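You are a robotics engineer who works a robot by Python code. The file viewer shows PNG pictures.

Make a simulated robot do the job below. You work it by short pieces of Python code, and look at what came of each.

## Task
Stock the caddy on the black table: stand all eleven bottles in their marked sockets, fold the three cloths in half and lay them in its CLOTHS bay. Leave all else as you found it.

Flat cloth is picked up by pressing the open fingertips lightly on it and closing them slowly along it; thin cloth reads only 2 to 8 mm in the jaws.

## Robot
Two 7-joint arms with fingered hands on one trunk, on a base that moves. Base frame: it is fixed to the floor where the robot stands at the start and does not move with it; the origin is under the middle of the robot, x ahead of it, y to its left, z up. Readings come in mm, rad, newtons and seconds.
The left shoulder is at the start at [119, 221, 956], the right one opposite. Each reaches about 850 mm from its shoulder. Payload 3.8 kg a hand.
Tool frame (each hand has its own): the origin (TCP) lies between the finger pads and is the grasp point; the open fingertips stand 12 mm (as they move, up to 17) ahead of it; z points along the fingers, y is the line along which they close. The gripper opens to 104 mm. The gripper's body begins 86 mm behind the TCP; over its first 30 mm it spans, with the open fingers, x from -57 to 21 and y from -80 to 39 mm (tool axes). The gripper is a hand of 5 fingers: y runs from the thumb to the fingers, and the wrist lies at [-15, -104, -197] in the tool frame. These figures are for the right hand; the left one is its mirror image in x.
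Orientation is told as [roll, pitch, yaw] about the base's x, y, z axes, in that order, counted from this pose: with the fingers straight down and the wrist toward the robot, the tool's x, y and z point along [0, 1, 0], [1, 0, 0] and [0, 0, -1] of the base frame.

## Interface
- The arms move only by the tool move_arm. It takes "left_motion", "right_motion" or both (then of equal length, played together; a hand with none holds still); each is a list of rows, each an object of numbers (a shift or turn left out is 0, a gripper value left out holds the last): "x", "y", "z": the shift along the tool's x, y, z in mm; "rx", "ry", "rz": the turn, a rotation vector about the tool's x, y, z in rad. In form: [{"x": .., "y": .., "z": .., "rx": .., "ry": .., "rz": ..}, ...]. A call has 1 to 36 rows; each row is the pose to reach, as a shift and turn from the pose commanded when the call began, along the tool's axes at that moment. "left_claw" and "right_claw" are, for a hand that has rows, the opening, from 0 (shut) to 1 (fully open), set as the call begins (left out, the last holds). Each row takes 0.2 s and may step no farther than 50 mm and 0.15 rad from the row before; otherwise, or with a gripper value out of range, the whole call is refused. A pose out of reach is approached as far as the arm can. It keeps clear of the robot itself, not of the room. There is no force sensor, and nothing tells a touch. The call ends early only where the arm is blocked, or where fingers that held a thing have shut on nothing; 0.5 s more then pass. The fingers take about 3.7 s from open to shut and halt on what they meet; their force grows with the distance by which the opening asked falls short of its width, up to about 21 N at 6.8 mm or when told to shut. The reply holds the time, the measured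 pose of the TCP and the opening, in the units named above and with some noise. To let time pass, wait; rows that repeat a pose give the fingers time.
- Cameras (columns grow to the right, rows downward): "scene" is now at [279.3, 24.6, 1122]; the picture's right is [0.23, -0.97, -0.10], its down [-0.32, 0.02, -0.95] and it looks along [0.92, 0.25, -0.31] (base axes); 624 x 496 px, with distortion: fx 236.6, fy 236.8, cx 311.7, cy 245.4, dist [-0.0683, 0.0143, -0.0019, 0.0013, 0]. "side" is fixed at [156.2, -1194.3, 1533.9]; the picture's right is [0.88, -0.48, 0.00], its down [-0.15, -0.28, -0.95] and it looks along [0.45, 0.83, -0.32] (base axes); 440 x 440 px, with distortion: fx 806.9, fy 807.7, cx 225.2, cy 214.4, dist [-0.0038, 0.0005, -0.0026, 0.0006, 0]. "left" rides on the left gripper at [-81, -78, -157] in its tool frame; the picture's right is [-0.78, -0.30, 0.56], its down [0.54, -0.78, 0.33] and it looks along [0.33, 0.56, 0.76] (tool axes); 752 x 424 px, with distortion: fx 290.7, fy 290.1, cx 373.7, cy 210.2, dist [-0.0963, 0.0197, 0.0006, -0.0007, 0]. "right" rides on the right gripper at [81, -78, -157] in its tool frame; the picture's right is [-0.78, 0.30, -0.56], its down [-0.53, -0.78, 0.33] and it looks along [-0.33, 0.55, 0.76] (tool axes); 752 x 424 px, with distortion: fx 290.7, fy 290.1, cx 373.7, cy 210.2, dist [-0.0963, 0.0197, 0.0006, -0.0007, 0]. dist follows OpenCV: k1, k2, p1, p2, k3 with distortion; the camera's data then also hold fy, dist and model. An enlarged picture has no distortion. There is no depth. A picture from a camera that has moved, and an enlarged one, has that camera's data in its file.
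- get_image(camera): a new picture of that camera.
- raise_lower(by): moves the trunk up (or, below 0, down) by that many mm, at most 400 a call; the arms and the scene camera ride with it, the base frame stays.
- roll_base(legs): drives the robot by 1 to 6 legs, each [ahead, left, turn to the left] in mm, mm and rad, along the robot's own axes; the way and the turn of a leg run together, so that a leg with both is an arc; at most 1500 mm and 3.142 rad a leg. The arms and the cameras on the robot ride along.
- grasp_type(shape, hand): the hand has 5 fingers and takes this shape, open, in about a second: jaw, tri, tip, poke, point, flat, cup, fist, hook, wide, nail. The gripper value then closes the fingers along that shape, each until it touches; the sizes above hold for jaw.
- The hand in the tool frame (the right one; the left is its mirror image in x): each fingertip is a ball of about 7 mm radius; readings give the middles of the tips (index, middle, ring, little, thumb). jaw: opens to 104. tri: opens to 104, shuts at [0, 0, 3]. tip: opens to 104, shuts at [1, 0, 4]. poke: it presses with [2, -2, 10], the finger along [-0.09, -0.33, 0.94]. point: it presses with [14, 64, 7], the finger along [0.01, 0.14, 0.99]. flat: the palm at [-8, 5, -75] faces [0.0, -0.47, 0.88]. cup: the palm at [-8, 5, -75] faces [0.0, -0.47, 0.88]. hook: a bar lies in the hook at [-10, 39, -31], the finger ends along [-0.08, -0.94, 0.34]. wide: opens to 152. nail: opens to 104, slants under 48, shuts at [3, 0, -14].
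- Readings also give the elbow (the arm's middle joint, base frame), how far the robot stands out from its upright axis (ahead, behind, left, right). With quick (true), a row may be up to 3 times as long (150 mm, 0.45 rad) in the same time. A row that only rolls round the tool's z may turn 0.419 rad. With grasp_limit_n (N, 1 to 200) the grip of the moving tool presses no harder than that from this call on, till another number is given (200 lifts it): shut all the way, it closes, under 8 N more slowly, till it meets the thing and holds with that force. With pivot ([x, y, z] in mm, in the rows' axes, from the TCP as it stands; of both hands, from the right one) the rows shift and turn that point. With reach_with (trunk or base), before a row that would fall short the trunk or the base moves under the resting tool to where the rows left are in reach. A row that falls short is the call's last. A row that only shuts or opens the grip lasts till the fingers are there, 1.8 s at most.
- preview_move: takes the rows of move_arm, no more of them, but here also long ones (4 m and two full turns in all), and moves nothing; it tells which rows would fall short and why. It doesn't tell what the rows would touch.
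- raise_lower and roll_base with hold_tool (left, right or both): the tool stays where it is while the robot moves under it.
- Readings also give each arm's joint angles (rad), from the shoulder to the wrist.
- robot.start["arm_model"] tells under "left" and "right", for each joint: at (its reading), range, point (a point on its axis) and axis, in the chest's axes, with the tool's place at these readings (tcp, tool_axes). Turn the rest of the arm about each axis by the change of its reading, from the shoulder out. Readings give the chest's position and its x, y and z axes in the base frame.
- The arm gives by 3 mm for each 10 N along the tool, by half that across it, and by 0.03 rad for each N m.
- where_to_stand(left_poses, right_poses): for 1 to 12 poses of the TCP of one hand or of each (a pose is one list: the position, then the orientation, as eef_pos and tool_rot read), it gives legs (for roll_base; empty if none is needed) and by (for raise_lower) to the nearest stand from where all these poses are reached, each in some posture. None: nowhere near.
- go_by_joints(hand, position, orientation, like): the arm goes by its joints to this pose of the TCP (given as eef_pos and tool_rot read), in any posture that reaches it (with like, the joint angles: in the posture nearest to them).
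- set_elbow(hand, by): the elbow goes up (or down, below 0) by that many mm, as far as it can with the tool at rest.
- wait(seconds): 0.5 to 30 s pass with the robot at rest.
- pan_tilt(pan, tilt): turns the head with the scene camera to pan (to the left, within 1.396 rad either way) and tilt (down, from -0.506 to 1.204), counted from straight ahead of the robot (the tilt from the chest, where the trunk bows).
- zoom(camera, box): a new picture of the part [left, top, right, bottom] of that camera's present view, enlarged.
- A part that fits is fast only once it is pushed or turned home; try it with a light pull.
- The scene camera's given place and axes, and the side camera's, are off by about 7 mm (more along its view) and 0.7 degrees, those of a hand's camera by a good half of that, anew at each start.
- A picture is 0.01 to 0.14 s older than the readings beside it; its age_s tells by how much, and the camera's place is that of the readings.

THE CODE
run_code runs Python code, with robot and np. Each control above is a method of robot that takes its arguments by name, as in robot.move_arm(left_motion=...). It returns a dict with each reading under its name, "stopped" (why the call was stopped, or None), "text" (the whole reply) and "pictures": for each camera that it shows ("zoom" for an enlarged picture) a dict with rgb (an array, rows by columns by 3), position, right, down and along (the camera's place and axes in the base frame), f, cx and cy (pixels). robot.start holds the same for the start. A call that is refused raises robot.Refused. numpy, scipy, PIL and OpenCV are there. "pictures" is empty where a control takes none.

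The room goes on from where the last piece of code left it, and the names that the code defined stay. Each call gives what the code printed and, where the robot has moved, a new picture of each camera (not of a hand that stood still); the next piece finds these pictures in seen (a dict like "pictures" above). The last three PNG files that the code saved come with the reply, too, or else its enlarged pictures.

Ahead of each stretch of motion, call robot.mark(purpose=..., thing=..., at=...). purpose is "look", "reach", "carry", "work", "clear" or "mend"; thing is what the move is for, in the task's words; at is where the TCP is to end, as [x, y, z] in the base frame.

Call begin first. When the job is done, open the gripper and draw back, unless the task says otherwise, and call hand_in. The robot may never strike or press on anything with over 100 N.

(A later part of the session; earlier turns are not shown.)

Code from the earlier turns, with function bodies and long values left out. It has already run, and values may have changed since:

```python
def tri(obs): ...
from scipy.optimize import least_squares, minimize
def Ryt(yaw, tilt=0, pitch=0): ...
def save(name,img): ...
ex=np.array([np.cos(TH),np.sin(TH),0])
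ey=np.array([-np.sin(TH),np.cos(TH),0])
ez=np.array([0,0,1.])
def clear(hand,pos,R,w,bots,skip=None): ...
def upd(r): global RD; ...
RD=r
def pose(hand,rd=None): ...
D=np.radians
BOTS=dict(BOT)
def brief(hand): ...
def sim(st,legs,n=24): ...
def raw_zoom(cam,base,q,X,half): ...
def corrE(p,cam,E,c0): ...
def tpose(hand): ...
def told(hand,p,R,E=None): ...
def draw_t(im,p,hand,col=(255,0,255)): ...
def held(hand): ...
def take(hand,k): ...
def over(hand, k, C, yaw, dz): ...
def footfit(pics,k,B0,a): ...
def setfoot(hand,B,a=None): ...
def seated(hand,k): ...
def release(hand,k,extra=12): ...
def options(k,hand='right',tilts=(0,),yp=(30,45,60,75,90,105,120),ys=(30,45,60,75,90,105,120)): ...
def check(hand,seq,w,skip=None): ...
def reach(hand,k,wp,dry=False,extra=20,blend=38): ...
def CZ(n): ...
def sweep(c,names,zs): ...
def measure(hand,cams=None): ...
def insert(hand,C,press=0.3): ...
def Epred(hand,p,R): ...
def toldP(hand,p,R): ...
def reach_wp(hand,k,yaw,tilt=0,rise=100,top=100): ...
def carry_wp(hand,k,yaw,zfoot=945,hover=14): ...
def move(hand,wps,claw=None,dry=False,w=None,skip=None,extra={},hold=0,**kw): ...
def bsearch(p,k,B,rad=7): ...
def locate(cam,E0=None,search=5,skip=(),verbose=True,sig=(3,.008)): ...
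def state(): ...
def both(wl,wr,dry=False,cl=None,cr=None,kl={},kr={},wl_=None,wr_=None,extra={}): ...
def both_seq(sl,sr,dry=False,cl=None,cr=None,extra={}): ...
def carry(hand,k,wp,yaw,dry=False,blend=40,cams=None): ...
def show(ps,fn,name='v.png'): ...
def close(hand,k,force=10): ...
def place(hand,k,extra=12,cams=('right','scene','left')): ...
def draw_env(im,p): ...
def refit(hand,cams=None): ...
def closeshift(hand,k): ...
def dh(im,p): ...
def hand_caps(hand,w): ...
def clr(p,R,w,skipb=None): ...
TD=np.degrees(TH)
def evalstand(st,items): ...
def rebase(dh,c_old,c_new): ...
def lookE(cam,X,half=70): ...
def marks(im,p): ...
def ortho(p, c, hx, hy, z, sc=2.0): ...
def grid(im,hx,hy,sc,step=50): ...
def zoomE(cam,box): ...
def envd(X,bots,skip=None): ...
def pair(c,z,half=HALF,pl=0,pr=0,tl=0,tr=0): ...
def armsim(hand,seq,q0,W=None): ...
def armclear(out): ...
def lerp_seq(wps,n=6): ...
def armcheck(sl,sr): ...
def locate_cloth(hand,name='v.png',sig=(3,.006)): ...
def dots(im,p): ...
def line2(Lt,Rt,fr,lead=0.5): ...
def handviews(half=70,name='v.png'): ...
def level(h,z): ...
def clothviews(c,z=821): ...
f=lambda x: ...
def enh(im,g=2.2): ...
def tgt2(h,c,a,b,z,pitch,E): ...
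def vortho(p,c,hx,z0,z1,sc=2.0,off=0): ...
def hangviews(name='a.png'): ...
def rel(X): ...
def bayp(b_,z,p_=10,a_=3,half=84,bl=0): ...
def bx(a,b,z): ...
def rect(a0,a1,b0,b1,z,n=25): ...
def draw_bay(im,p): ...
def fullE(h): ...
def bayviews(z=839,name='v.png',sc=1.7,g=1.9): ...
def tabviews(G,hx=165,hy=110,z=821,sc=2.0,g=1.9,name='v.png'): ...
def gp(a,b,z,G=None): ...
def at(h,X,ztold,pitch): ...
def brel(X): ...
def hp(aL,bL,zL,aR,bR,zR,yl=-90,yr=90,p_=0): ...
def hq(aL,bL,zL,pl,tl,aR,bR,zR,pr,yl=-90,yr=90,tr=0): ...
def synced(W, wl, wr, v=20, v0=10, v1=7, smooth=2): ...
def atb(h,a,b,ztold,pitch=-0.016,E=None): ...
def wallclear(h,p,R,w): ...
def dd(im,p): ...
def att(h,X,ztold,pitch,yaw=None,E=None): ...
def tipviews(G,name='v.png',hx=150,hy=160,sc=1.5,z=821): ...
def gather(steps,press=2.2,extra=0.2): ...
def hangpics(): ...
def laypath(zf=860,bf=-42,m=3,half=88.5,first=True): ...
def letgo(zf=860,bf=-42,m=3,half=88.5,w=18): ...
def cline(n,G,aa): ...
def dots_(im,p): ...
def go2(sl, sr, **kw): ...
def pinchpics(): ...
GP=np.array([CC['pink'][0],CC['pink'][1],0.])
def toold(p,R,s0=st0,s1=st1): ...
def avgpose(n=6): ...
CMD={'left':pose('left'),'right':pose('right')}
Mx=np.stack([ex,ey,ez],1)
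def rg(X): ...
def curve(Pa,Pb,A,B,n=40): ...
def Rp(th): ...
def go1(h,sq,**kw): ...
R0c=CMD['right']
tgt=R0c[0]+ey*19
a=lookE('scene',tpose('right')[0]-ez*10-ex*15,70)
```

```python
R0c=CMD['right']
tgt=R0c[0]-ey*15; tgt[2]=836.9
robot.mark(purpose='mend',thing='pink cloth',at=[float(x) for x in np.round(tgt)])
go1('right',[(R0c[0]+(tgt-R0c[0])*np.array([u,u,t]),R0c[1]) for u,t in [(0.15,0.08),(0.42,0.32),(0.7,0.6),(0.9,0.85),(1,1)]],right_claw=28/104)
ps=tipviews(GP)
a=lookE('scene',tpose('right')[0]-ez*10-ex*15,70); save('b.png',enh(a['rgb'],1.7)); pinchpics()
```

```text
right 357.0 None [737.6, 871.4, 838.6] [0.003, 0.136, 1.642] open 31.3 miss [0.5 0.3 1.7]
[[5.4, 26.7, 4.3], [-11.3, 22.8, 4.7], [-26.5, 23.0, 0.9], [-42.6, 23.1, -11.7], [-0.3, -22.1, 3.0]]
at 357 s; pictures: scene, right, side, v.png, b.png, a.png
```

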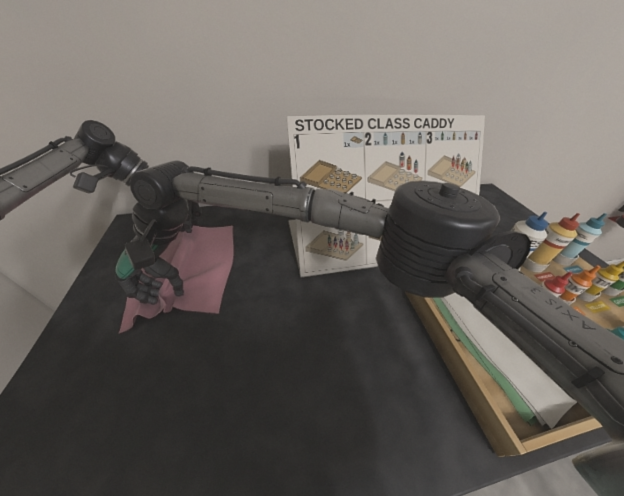

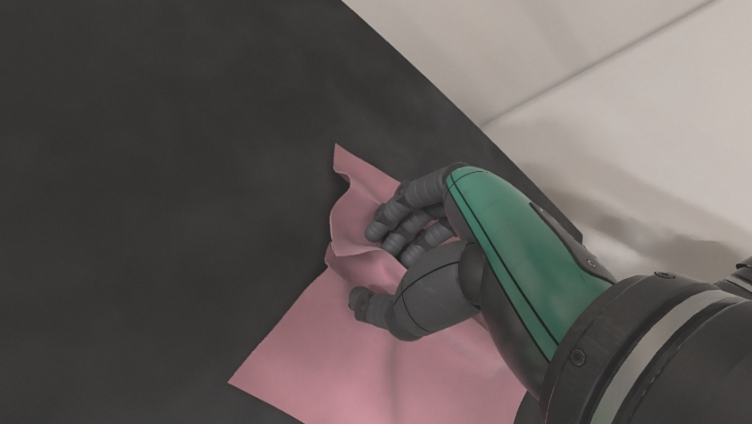

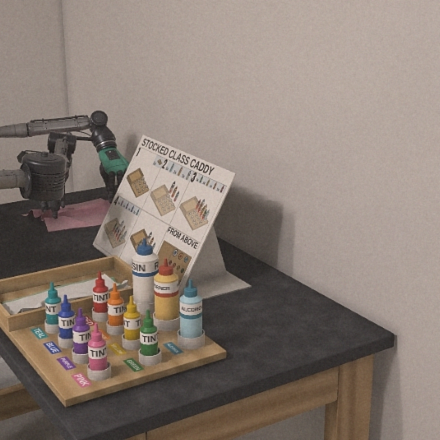

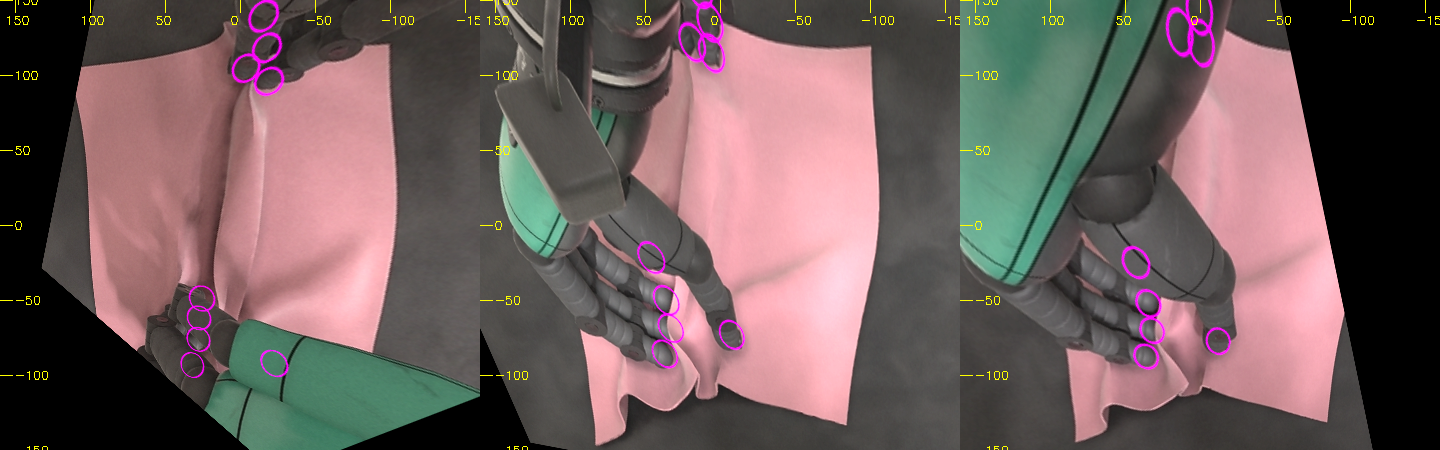

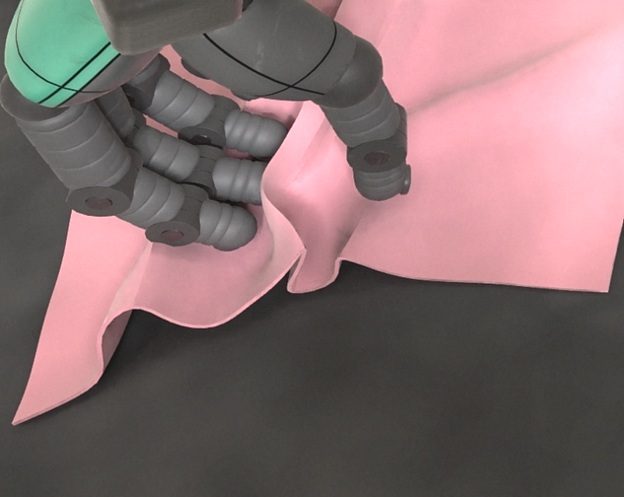

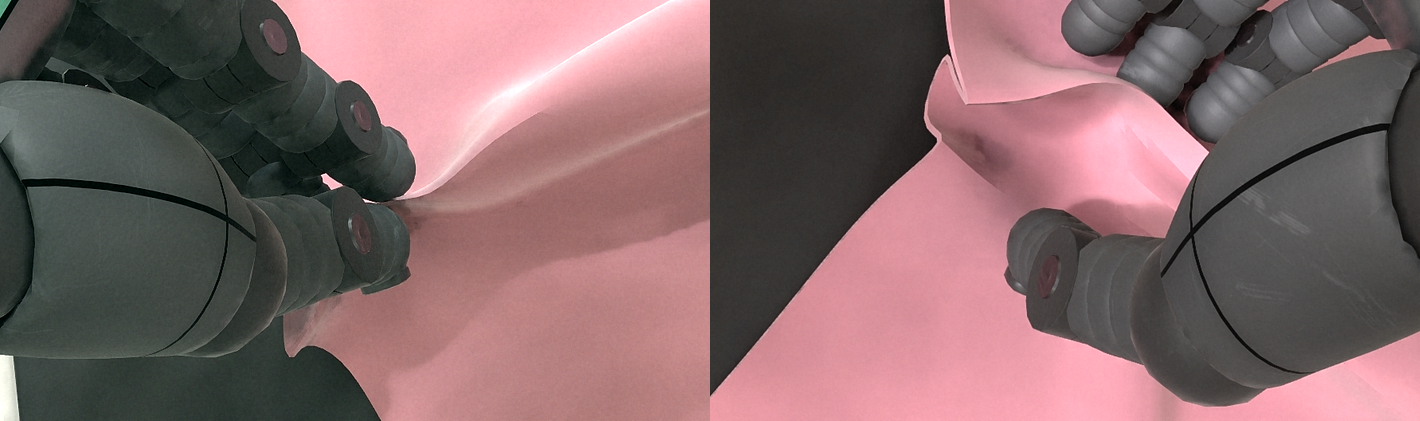

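```python
R0c=CMD['right']
tgt=R0c[0]+ey*1.0; tgt[2]=834.3
robot.mark(purpose='mend',thing='pink cloth',at=[float(x) for x in np.round(tgt)])
go1('right',[(R0c[0]+(tgt-R0c[0])*t,Rp(0.15-0.183*t)) for t in (0.45,0.82,1)])
ps=tipviews(GP)
a=lookE('scene',tpose('right')[0]-ez*10-ex*15,50); save('b.png',enh(a['rgb'],1.7))
```

```text
right 358.1 None [737.3, 871.5, 836.1] [0.0, -0.04, 1.639] open 29.1 miss [ 0.2 -0.6  1.8]
[[6.5, 20.3, 3.7], [-11.5, 21.0, 4.2], [-26.5, 23.0, 0.9], [-42.6, 23.1, -11.7], [-0.3, -22.1, 3.0]]
at 358 s; pictures: scene, right, side, v.png, b.png
```

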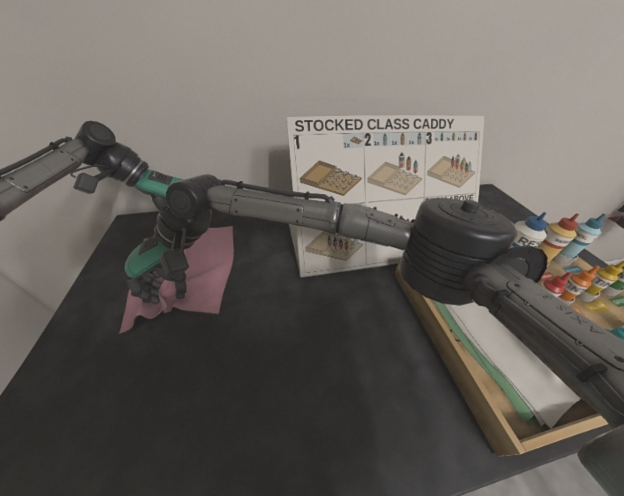

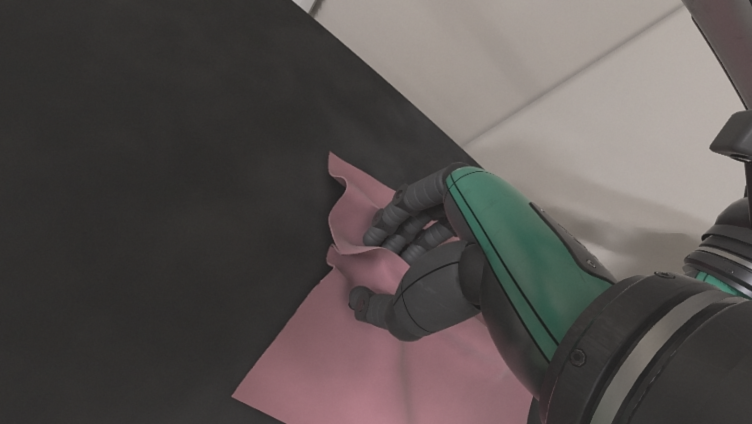

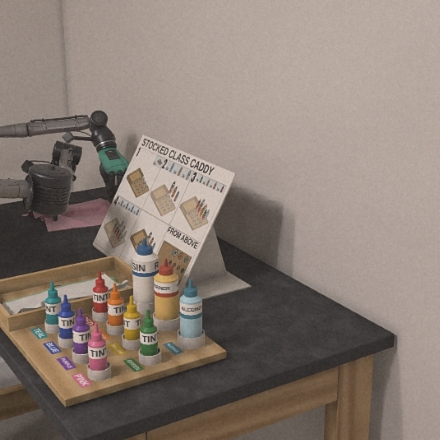

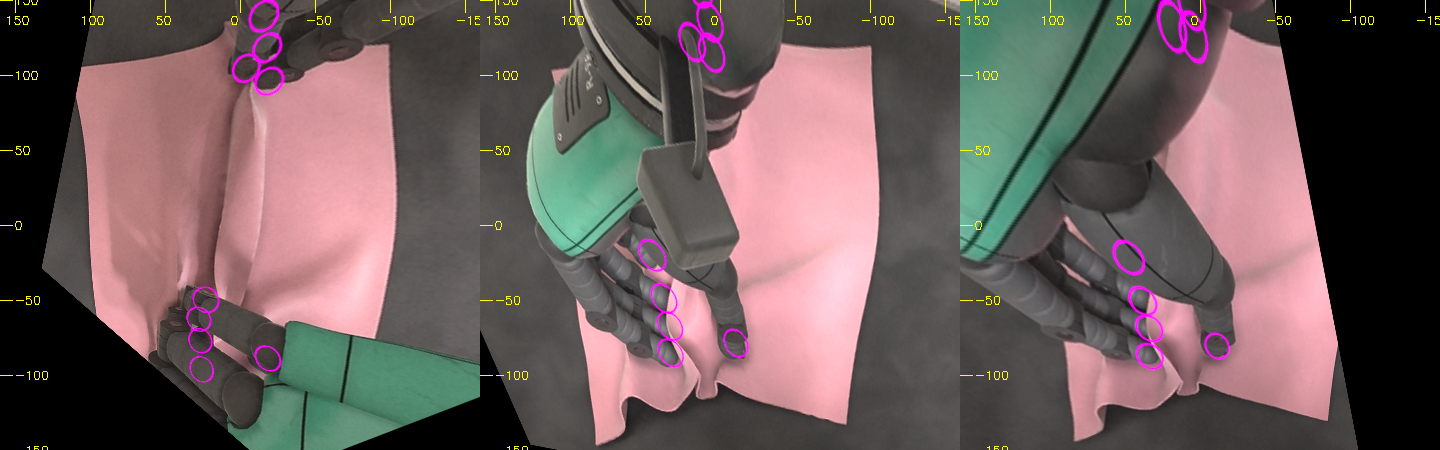

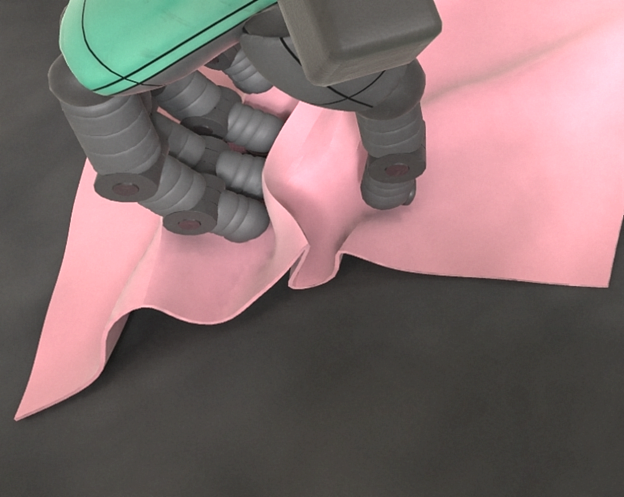

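```python
R0c=CMD['right']
tgt=R0c[0]-ey*3.0; tgt[2]=834.8
robot.mark(purpose='work',thing='pink cloth',at=[float(x) for x in np.round(tgt)])
go1('right',[(R0c[0]+(tgt-R0c[0])*np.array([t,t,min(1,2*t)]),Rp(-0.033-0.04*t)) for t in (0.17,0.34,0.5,0.67,0.84,1)],right_claw=0.0)
ps=tipviews(GP)
a=lookE('scene',tpose('right')[0]-ez*10-ex*15,50); save('b.png',enh(a['rgb'],1.7)); pinchpics()
```

```text
right 359.8 None [737.8, 867.2, 836.7] [0.004, -0.082, 1.639] open 0.3 miss [ 0.5 -1.9  1.9]
[[5.4, 0.1, 3.0], [-10.9, -0.8, 3.6], [-27.9, -0.3, 0.3], [-42.8, 3.2, -12.0], [-0.4, -14.8, 3.2]]
at 360 s; pictures: scene, right, side, v.png, b.png, a.png
```

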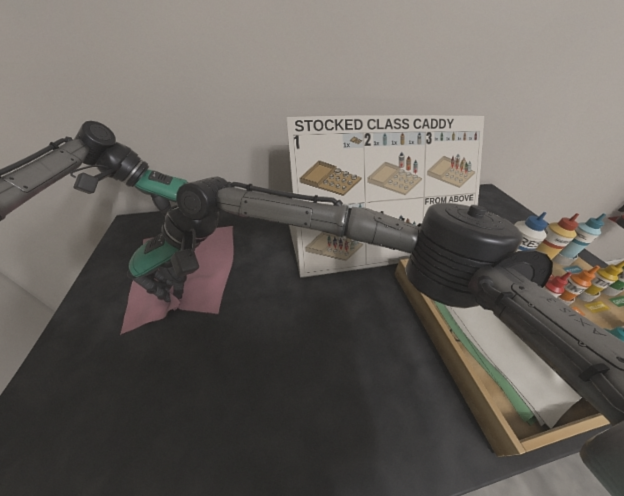

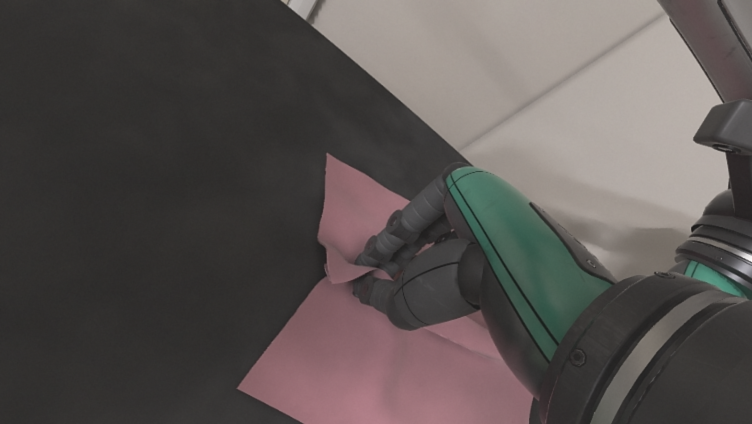

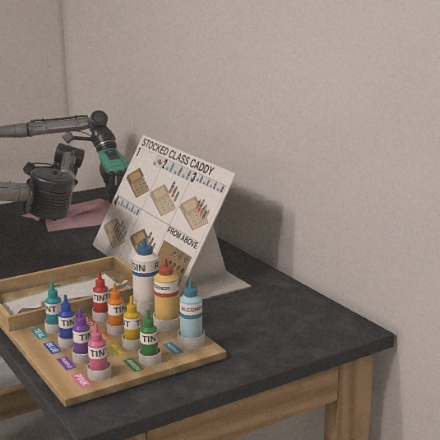

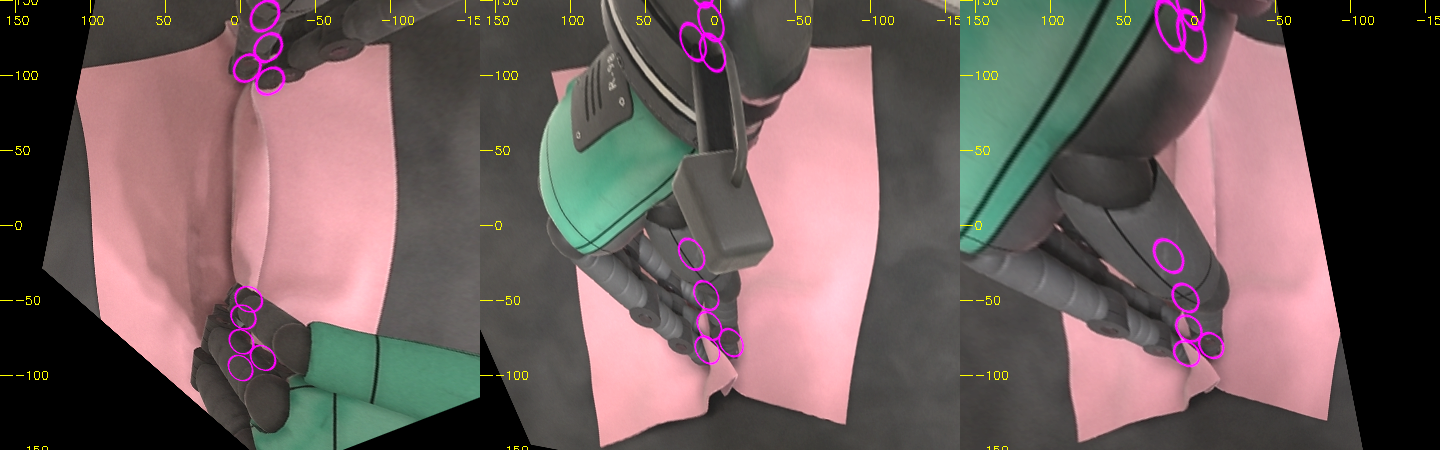

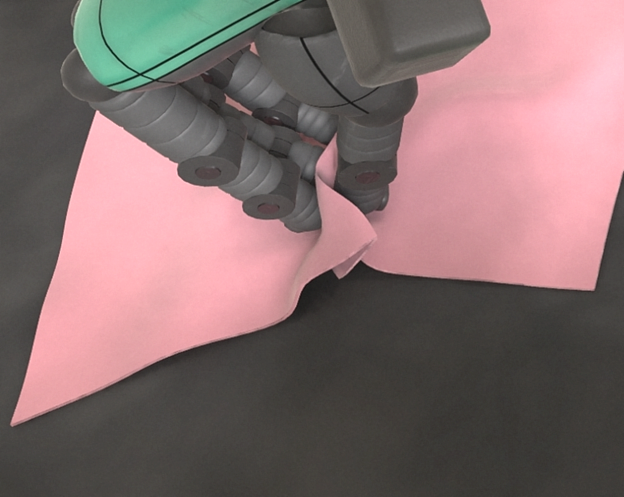

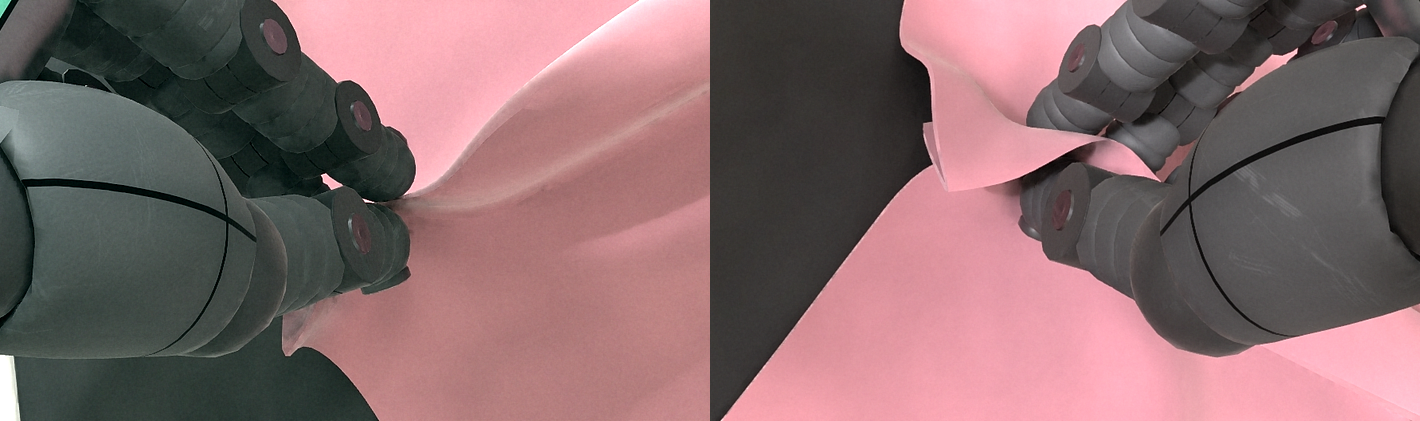

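```python
L0=CMD['left']; R0c=CMD['right']
robot.mark(purpose='work',thing='pink cloth',at=[float(x) for x in np.round(L0[0]+ez*45)])
fr=[0.1,0.3,0.62,1]
go2([(L0[0]+ez*42*t,L0[1]) for t in fr],[(R0c[0]+ez*42*t-ey*2*t,Rp(-0.073*(1-t))) for t in fr]); print(RD['left_fingertips'],RD['right_fingertips'])
ps=tipviews(GP)
a=lookE('scene',tpose('right')[0]-ez*20-ex*15,90); save('b.png',enh(a['rgb'],1.7)); pinchpics()
```

```text
left 361.6 None [920.5, 864.2, 891.2] [0.002, -0.015, -1.508] open 0.0 miss [ 0.6 -0.3  0.5]
right 361.6 None [737.9, 867.4, 877.0] [0.0, -0.015, 1.642] open 0.0 miss [0.5 0.3 0.2]
[[-8.3, 5.6, 4.1], [11.3, 4.5, 4.4], [26.7, 0.2, 0.0], [43.3, 1.6, -11.4], [-0.1, -7.2, 5.2]] [[4.5, 1.7, 3.7], [-11.0, -0.9, 3.8], [-27.9, -0.3, 0.3], [-42.8, 3.2, -12.0], [0.5, -12.8, 2.3]]
at 362 s; pictures: scene, right, left, side, v.png, b.png, a.png
```

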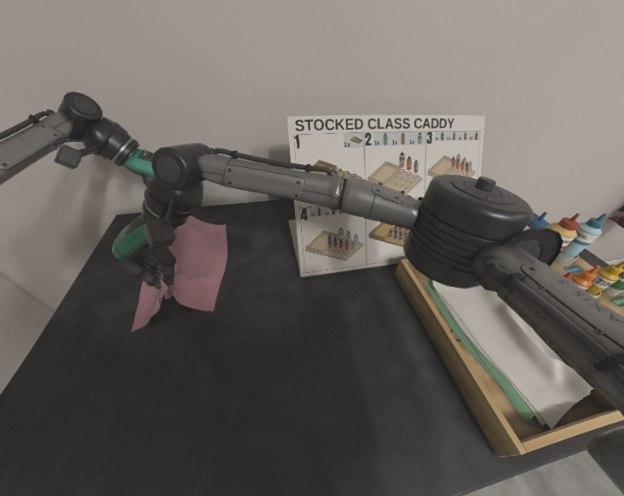

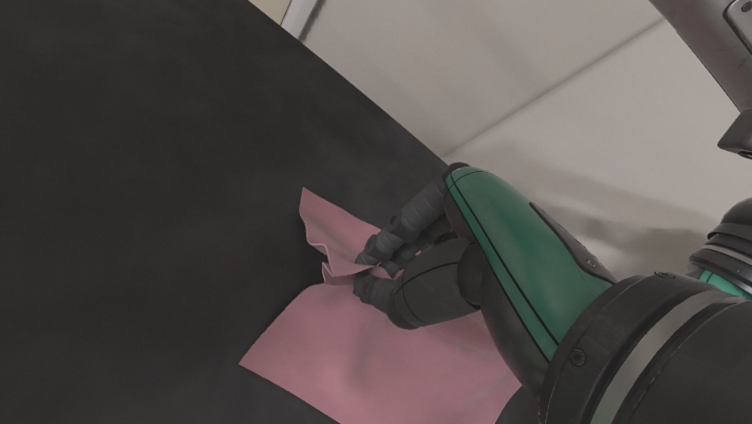

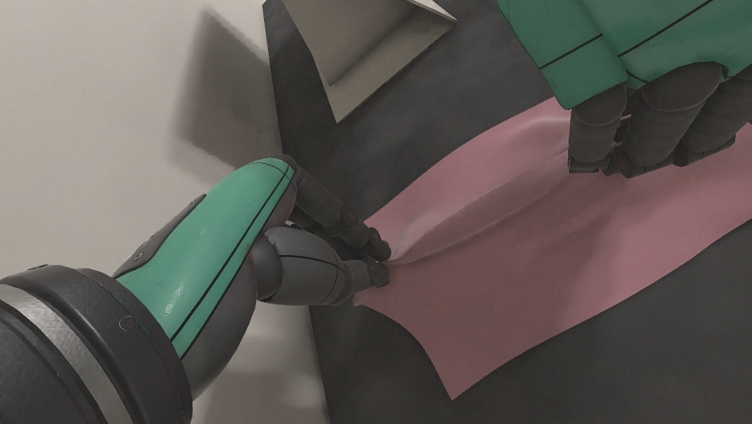

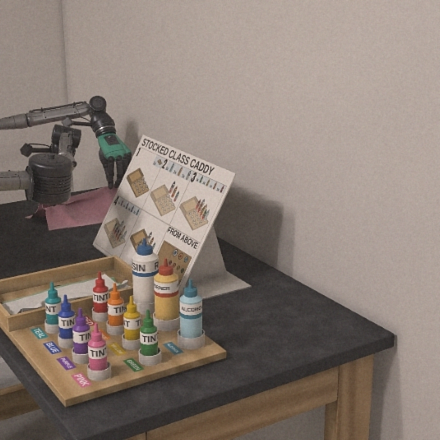

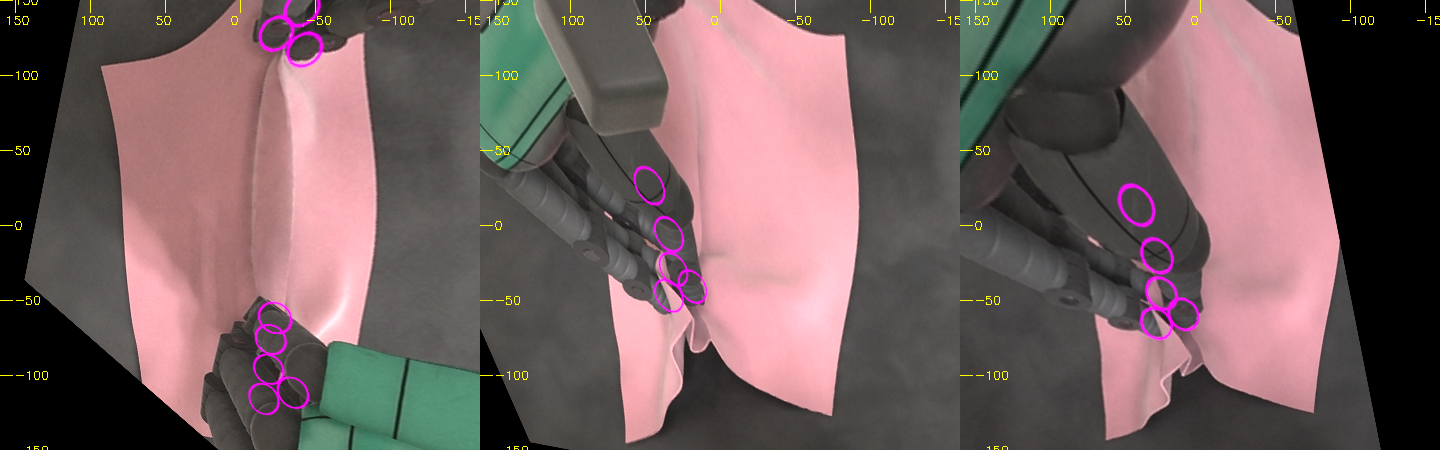

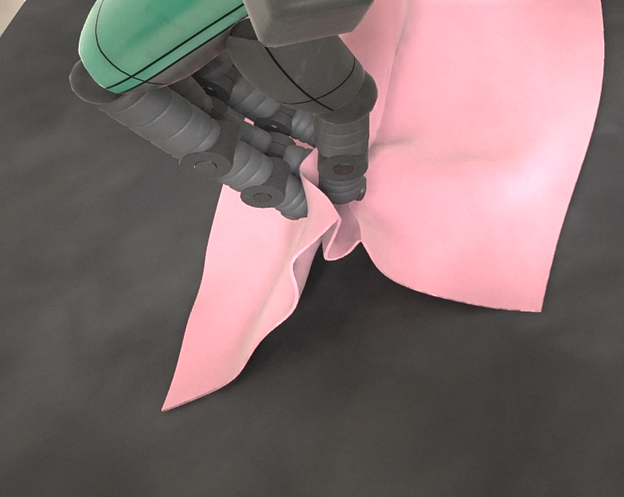

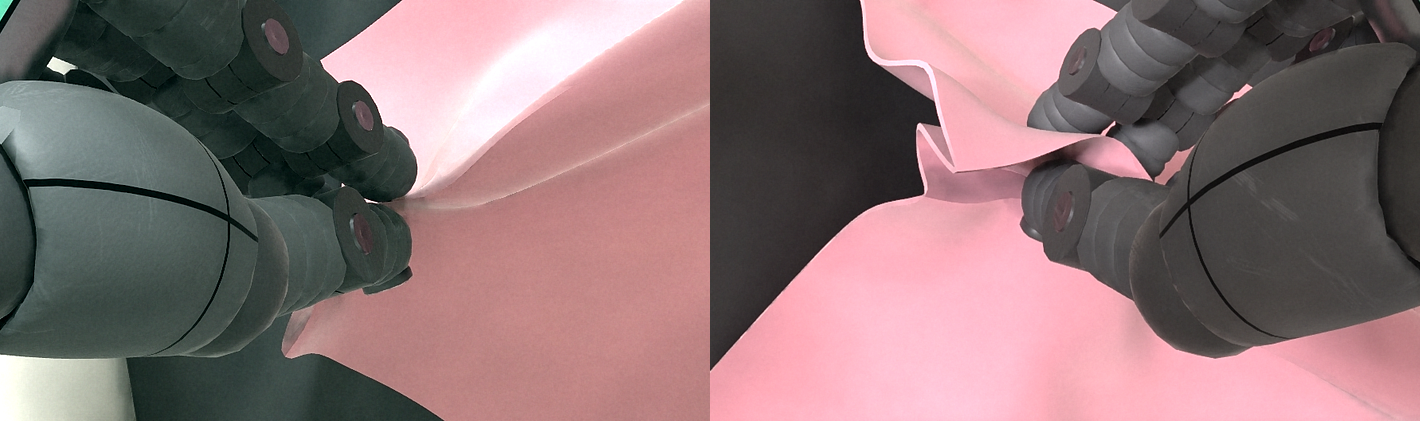

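```python
L0=CMD['left']; R0c=CMD['right']
Lt=L0[0].copy(); Lt[2]=975; Rt=R0c[0].copy(); Rt[2]=958; Rt+=ex*1
robot.mark(purpose='work',thing='pink cloth',at=[float(x) for x in np.round(Lt)])
fr=[0.13,0.32,0.55,0.76,0.91,1]
go2([(L0[0]+(Lt-L0[0])*t,L0[1]) for t in fr],[(R0c[0]+(Rt-R0c[0])*t,R0c[1]) for t in fr])
d,b,sc_,e=hangpics()
```

```text
left 363.5 None [920.1, 864.7, 975.2] [0.0, -0.015, -1.508] open 0.0 miss [0.2 0.2 0.2]
right 363.5 None [739.6, 867.4, 957.9] [0.0, -0.014, 1.644] open 0.0 miss [ 1.2  0.2 -0.1]
at 365 s; pictures: scene, right, left, side, a.png, b.png
```

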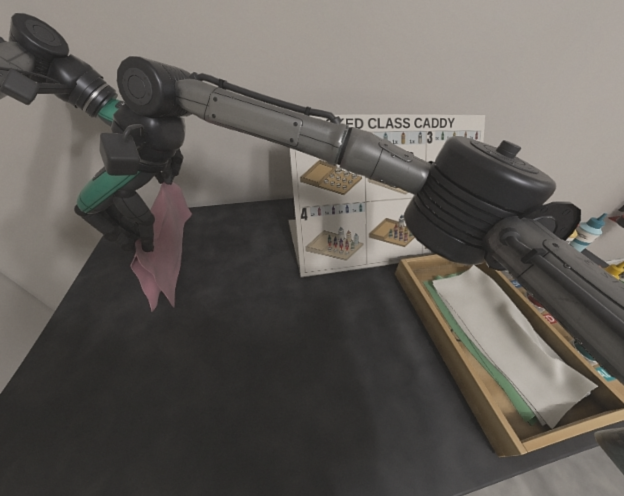

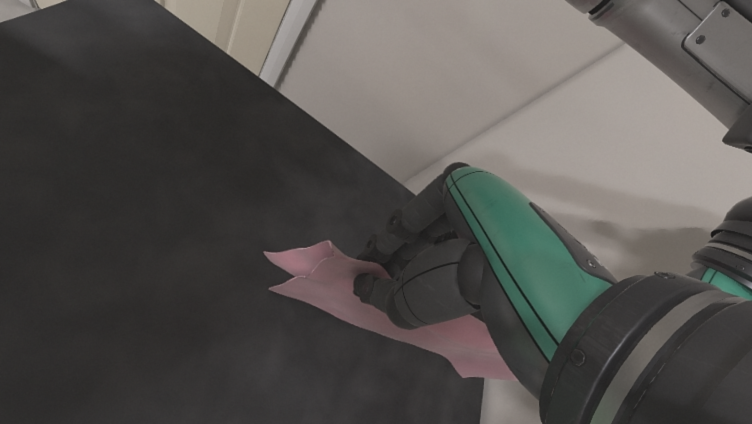

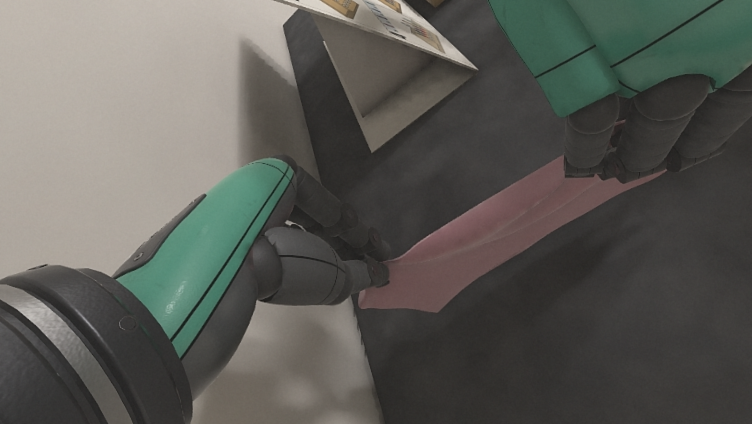

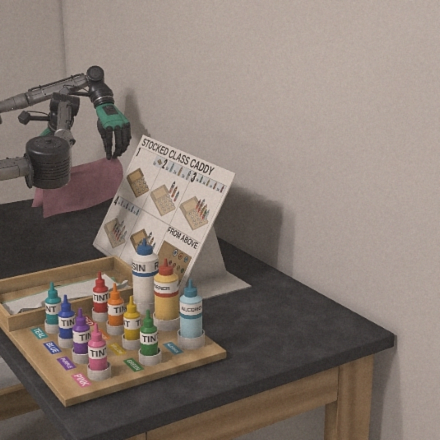

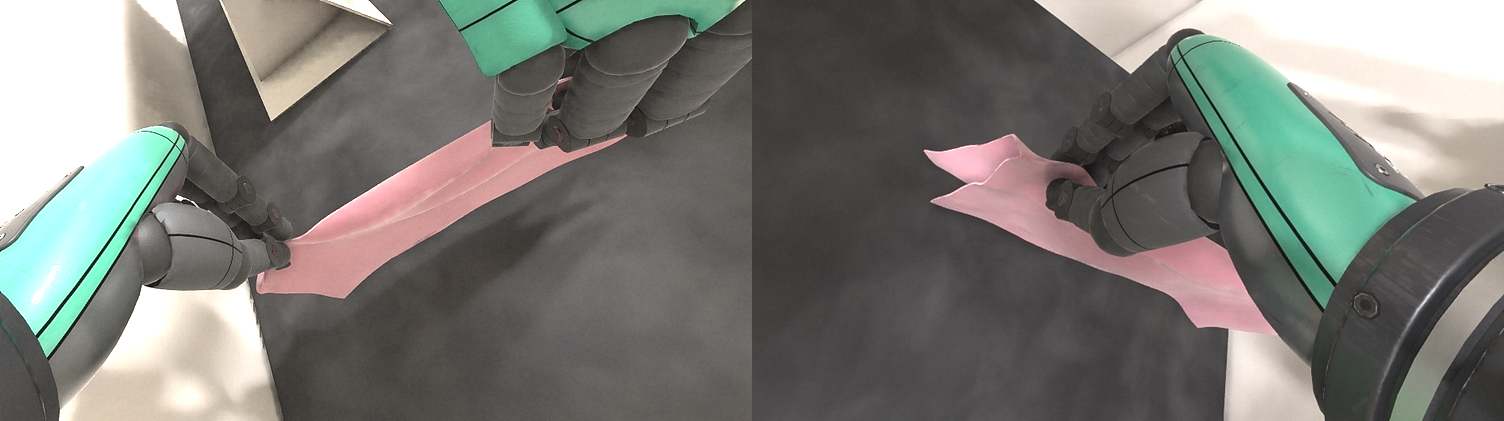

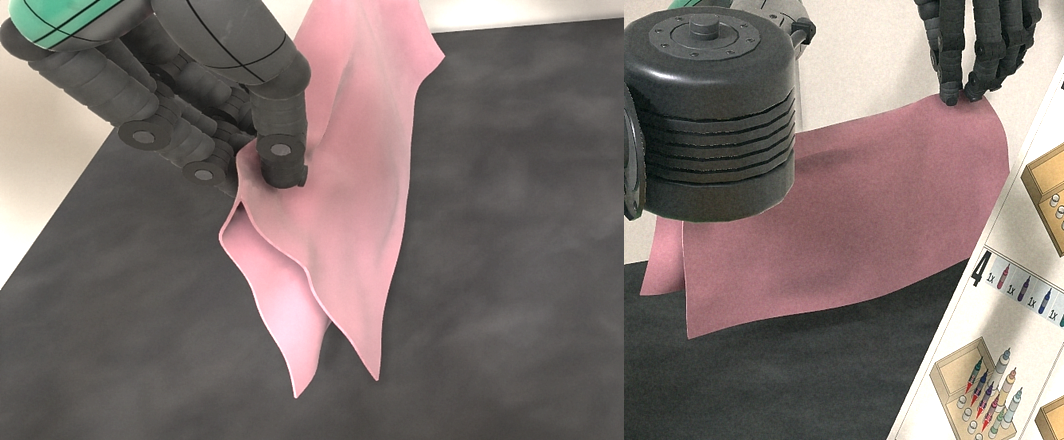

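```python
for nm,os_ in [('near+',[(sc_,296,399),(b,172,151),(e,16,295)]),('near-',[(sc_,378,380),(b,178,202),(e,65,339)]),('apex',[(sc_,241,200),(b,267,153)]),('far-',[(sc_,444,56),(b,446,327)])]:
    X,er=tri(os_); print(nm,rg(X),er)
print(rg(tpose('left')[0]),rg(tpose('right')[0]))
X=gp(115,0,880,GP); A=lookE('scene',X,90); B=lookE('left',X,90); C=lookE('right',X,90)
save('a.png',enh(A['rgb'],1.7)); save('b.png',np.hstack([enh(B['rgb'],1.7)[:420],enh(C['rgb'],1.7)[:420]]))
```

```text
near+ [-138.9   11.   861.3] [1.4, 1.2, 0.5]
near- [-114.3   -8.5  831.6] [1.3, 1.0, 0.5]
apex [-115.1   -5.   965.2] [0.9, 0.9]
far- [118.5 -14.  867.6] [0.9, 0.9]
[ 93.4   0.  974.7] [-82.7   3.8 954. ]
at 365 s; pictures: a.png, b.png
```

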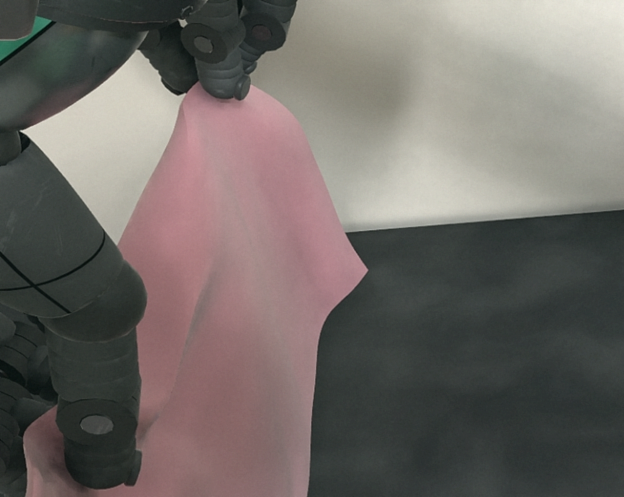

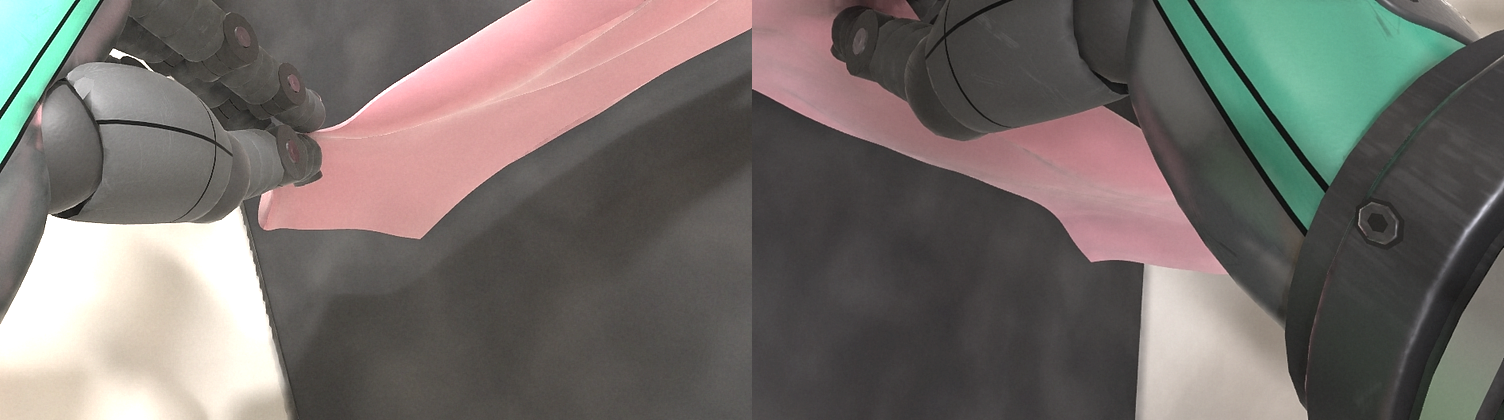

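```python
items=[('high',hq(93,130,1018,0,0,-83,130,997,0)),('touch',hq(93,55,985,0,0,-83,58,967,0)),('mid',hq(93,0,925,5,3,-83,10,905,-5)),('lay',hq(93,-55,868,10,7,-83,-35,866,-10))]
for st in [(181,535,-0.017),(170,540,-0.03),(160,520,-0.03),(190,570,-0.05)]:
    print(st); evalstand((*st,108),items)
for nm,(a_,b_) in items: print(nm,clear('left',*a_,5,BOTS),clear('right',*b_,5,BOTS),wallclear('left',*a_,5),wallclear('right',*b_,5))
```

```text
(181, 535, -0.017)
high     L [ 1.9  0.4 -1.3  1.5  1.8 -1.3 -0.4] 0 [ 543.3  826.  1117.8]  R [ 1.8  1.2 -1.2  2.3  2.1 -1.3 -0.5] 0 [ 387.9   52.4 1099.4]
touch    L [ 1.9  0.1 -1.4  1.3  1.8 -1.2 -0.3] 0 [ 552.7  761.4 1110.3]  R [ 1.7  1.4 -1.2  2.3  2.2 -1.3 -0.7] 0 [ 318.4   26.6 1090. ]
mid      L [ 1.8  0.  -1.4  1.2  1.7 -1.  -0.4] 0 [ 552.9  733.2 1078. ]  R [ 1.6  1.5 -1.3  2.3  2.1 -1.3 -0.9] 0 [ 286.7   21.1 1086.7]
lay      L [ 1.7 -0.1 -1.5  1.1  1.6 -0.8 -0.4] 0 [ 545.   696.1 1045.6]  R [ 1.5  1.6 -1.3  2.3  2.  -1.3 -1. ] 0 [ 268.8   19.6 1087.6]
(170, 540, -0.03)
high     L [ 1.9  0.3 -1.3  1.4  1.8 -1.3 -0.4] 0 [ 536.9  822.3 1117.9]  R [ 1.8  1.1 -1.2  2.3  2.1 -1.3 -0.5] 0 [ 377.4   58.3 1098.9]
touch    L [ 1.9  0.1 -1.4  1.2  1.8 -1.2 -0.4] 0 [ 544.7  757.  1110.2]  R [ 1.7  1.4 -1.2  2.3  2.2 -1.3 -0.8] 0 [ 312.6   32.6 1088.6]
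mid      L [ 1.8  0.  -1.4  1.2  1.7 -1.  -0.4] 0 [ 544.   728.7 1077.5]  R [ 1.6  1.5 -1.3  2.3  2.1 -1.3 -0.9] 0 [ 282.7   26.5 1083.9]
lay      L [ 1.6 -0.1 -1.5  1.1  1.6 -0.8 -0.5] 0 [ 534.8  691.1 1045. ]  R [ 1.5  1.6 -1.3  2.2  2.  -1.3 -1. ] 0 [ 265.5   24.4 1083.8]
(160, 520, -0.03)
high     L [ 1.9  0.4 -1.3  1.4  1.9 -1.3 -0.4] 0 [ 524.4  813.7 1115.5]  R [ 1.8  1.1 -1.2  2.2  2.1 -1.3 -0.5] 0 [ 389.    51.2 1101.1]
touch    L [ 1.9  0.2 -1.4  1.3  1.8 -1.2 -0.4] 0 [ 534.6  750.6 1108.1]  R [ 1.7  1.3 -1.2  2.3  2.1 -1.3 -0.7] 0 [ 326.6   20.  1087.3]
mid      L [ 1.7  0.1 -1.4  1.2  1.7 -1.  -0.4] 0 [ 535.1  723.7 1075.5]  R [ 1.6  1.4 -1.3  2.3  2.  -1.3 -0.9] 0 [ 296.1   11.1 1079.6]
lay      L [ 1.6 -0.  -1.5  1.1  1.6 -0.8 -0.5] 0 [ 527.9  687.5 1043.1]  R [ 1.5  1.5 -1.3  2.2  1.9 -1.3 -1. ] 0 [ 277.3    7.3 1078.4]
(190, 570, -0.05)
high     L [ 1.9  0.3 -1.3  1.5  1.8 -1.2 -0.3] 0 [ 563.4  837.6 1121.9]  R [ 1.8  1.3 -1.2  2.3  2.2 -1.3 -0.6] 0 [ 358.1   71.  1096.9]
touch    L [ 1.9  0.1 -1.4  1.3  1.8 -1.2 -0.3] 0 [ 568.2  769.7 1113.6]  R [ 1.7  1.5 -1.2  2.3  2.2 -1.3 -0.9] 0 [ 291.9   54.3 1091.4]
mid      L [ 1.8 -0.  -1.4  1.2  1.7 -1.  -0.3] 0 [ 566.1  739.5 1081.1]  R [ 1.6  1.6 -1.3  2.3  2.1 -1.3 -1. ] 0 [ 264.    52.  1089.6]
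lay      L [ 1.7 -0.1 -1.5  1.1  1.6 -0.8 -0.4] 0 [ 554.4  700.3 1048.6]  R [ 1.5  1.6 -1.3  2.3  2.  -1.3 -1.1] 0 [ 249.8   51.9 1090.5]
high (137.3, 'card') (121.2, 'caddy') 141.9 121.2
touch (108.3, 'caddy') (90.1, 'caddy') 108.3 90.1
mid (57.9, 'caddy') (55.7, 'caddy') 57.9 58.2
lay (9.3, 'caddy') (15.9, 'caddy') 9.3 30.5
at 365 s; pictures: none, as the robot has not moved
```

```python
st0=RD['robot x, y, heading']; st1=(181,535,-0.017)
r=minimize(lambda l:np.sum((sim(st0,[l])[-1]-np.array(st1))**2*np.array([1,1,1e5])),[-83,-134,-0.025],method='Nelder-Mead'); leg=[float(x) for x in r.x]; print(leg)
Lf_,_=toold(*pose('left'),s0=st1,s1=st0); print(f(Lf_), clear('left',*toold(*pose('left'),s0=st1,s1=st0),5,BOTS), clear('right',*toold(*pose('right'),s0=st1,s1=st0),5,BOTS))
robot.mark(purpose='carry',thing='pink cloth',at=[float(x) for x in np.round(bx(95,-55,868))])
upd(robot.roll_base(legs=[leg])); s=RD['robot x, y, heading']; print(s,RD['stopped'],RD['chest position'])
rebase(s[2]-st0[2],st0[:2],s[:2]); brief('left'); brief('right')
```

```text
[-82.59832632336827, -134.3765629506554, -0.025000133112830388]
[841.6 714.2 975.2] (43.1, 'card') (126.8, 'table')
[180.4, 535.5, -0.015] None [213.8, 536.2, 1092.0]
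left t 366.6 stop None pos [840.9, 719.8, 974.3] rot [0.0, -0.016, -1.529] open 0.0 q [ 1.82  0.47 -1.24  0.67  1.95 -1.62 -1.25] elbow [530.2, 859.1, 1102.0]
right t 366.6 stop None pos [659.8, 726.7, 957.6] rot [0.0, -0.014, 1.623] open 0.0 q [ 1.78  0.03 -1.35  1.28  1.76 -1.17 -0.43] elbow [541.0, 327.9, 1087.9]
at 367 s; pictures: scene, right, left, side
```

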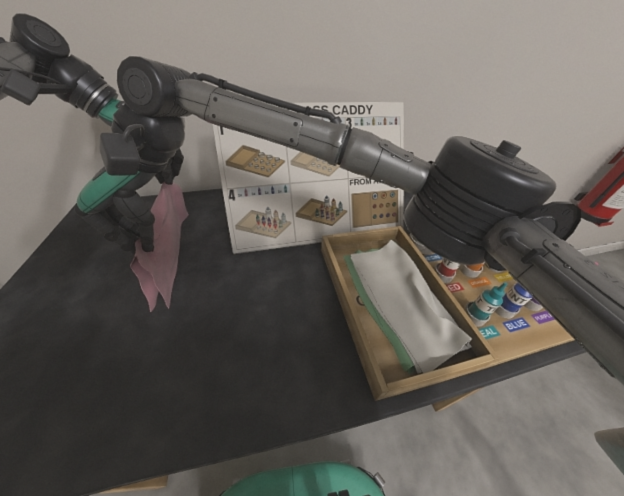

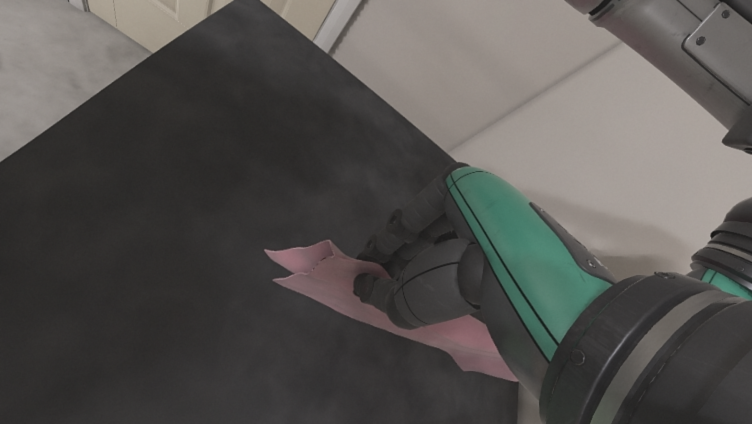

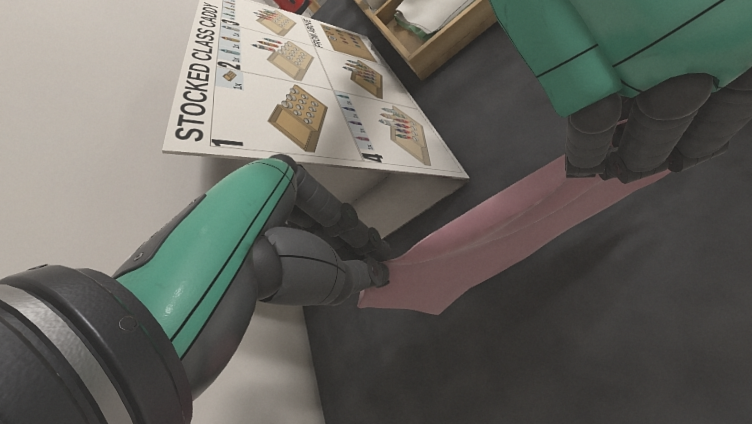

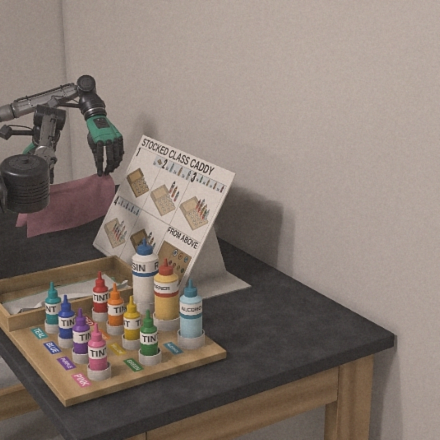

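```python
Lc,Rc_=tpose('left'),tpose('right'); off=Rc_[0]-Lc[0]; print(np.round(off@Mx,1))
off=-175.5*ex+2*ey-21*ez
RL=Ryt(D(TD-90)); RR=Ryt(D(TD+90))
WL=[np.array([752,708,984.]),np.array([692,585,1008.]),bx(95,125,1019),bx(95,66,1011)]
wl=[toldP('left',p,RL) for p in WL]; wr=[toldP('right',p+off,RR) for p in WL]
sl,sr=synced(None,wl,wr,v=34,v0=12,v1=8); print(len(sl))
print([round(float(np.linalg.norm((a[0]+Epred('left',*a)[:3])-(b_[0]+Epred('right',*b_)[:3]))),0) for a,b_ in zip(sl,sr)])
ok=both_seq(sl,sr,dry=True); armcheck(sl,sr)
if ok:
    robot.mark(purpose='carry',thing='pink cloth',at=[float(x) for x in np.round(bx(95,-55,868))])
    both_seq(sl,sr); d,b,sc_,e=hangpics()
```

```text
[-177.     8.4  -20. ]
15
[178.0, 177.0, 177.0, 177.0, 177.0, 177.0, 177.0, 177.0, 176.0, 176.0, 176.0, 177.0, 177.0, 177.0, 177.0]
L hand 49car 55car 68car 81car 91car 101car 108car 119car 124car 128car 132car 135car 135car 133car 132car
R hand 123tab 124tab 127tab 131tab 136tab 142tab 148tab 153tab 157tab 146cad 131cad 121cad 116cad 112cad 111cad
between [78, 78, 79, 80, 81, 81, 81, 80, 80, 80, 80, 80, 80, 80, 80]
every row is in reach
left arm 180wal end elbow [ 547.4  766.3 1119.7] [ 1.89  0.15 -1.33  1.27  1.81 -1.23 -0.36]
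right arm 79tea end elbow [ 339.6   35.3 1083.9] [ 1.63  1.33 -1.04  2.29  2.2  -1.35 -0.66]
left t 372.9 stop None pos [692.0, 382.2, 1012.3] rot [-0.002, -0.003, -1.508] open 0.0 q [ 1.88  0.15 -1.32  1.27  1.81 -1.24 -0.36] elbow [546.9, 765.1, 1119.0]
miss [-0.8 -1.  -0. ]
right t 372.9 stop None pos [518.4, 379.5, 993.4] rot [-0.009, -0.014, 1.644] open 0.0 q [ 1.61  1.33 -1.01  2.29  2.2  -1.36 -0.66] elbow [339.0, 35.1, 1082.1]
miss [-0.5 -0.1  0.1]
at 374 s; pictures: scene, right, left, side, a.png, b.png
```

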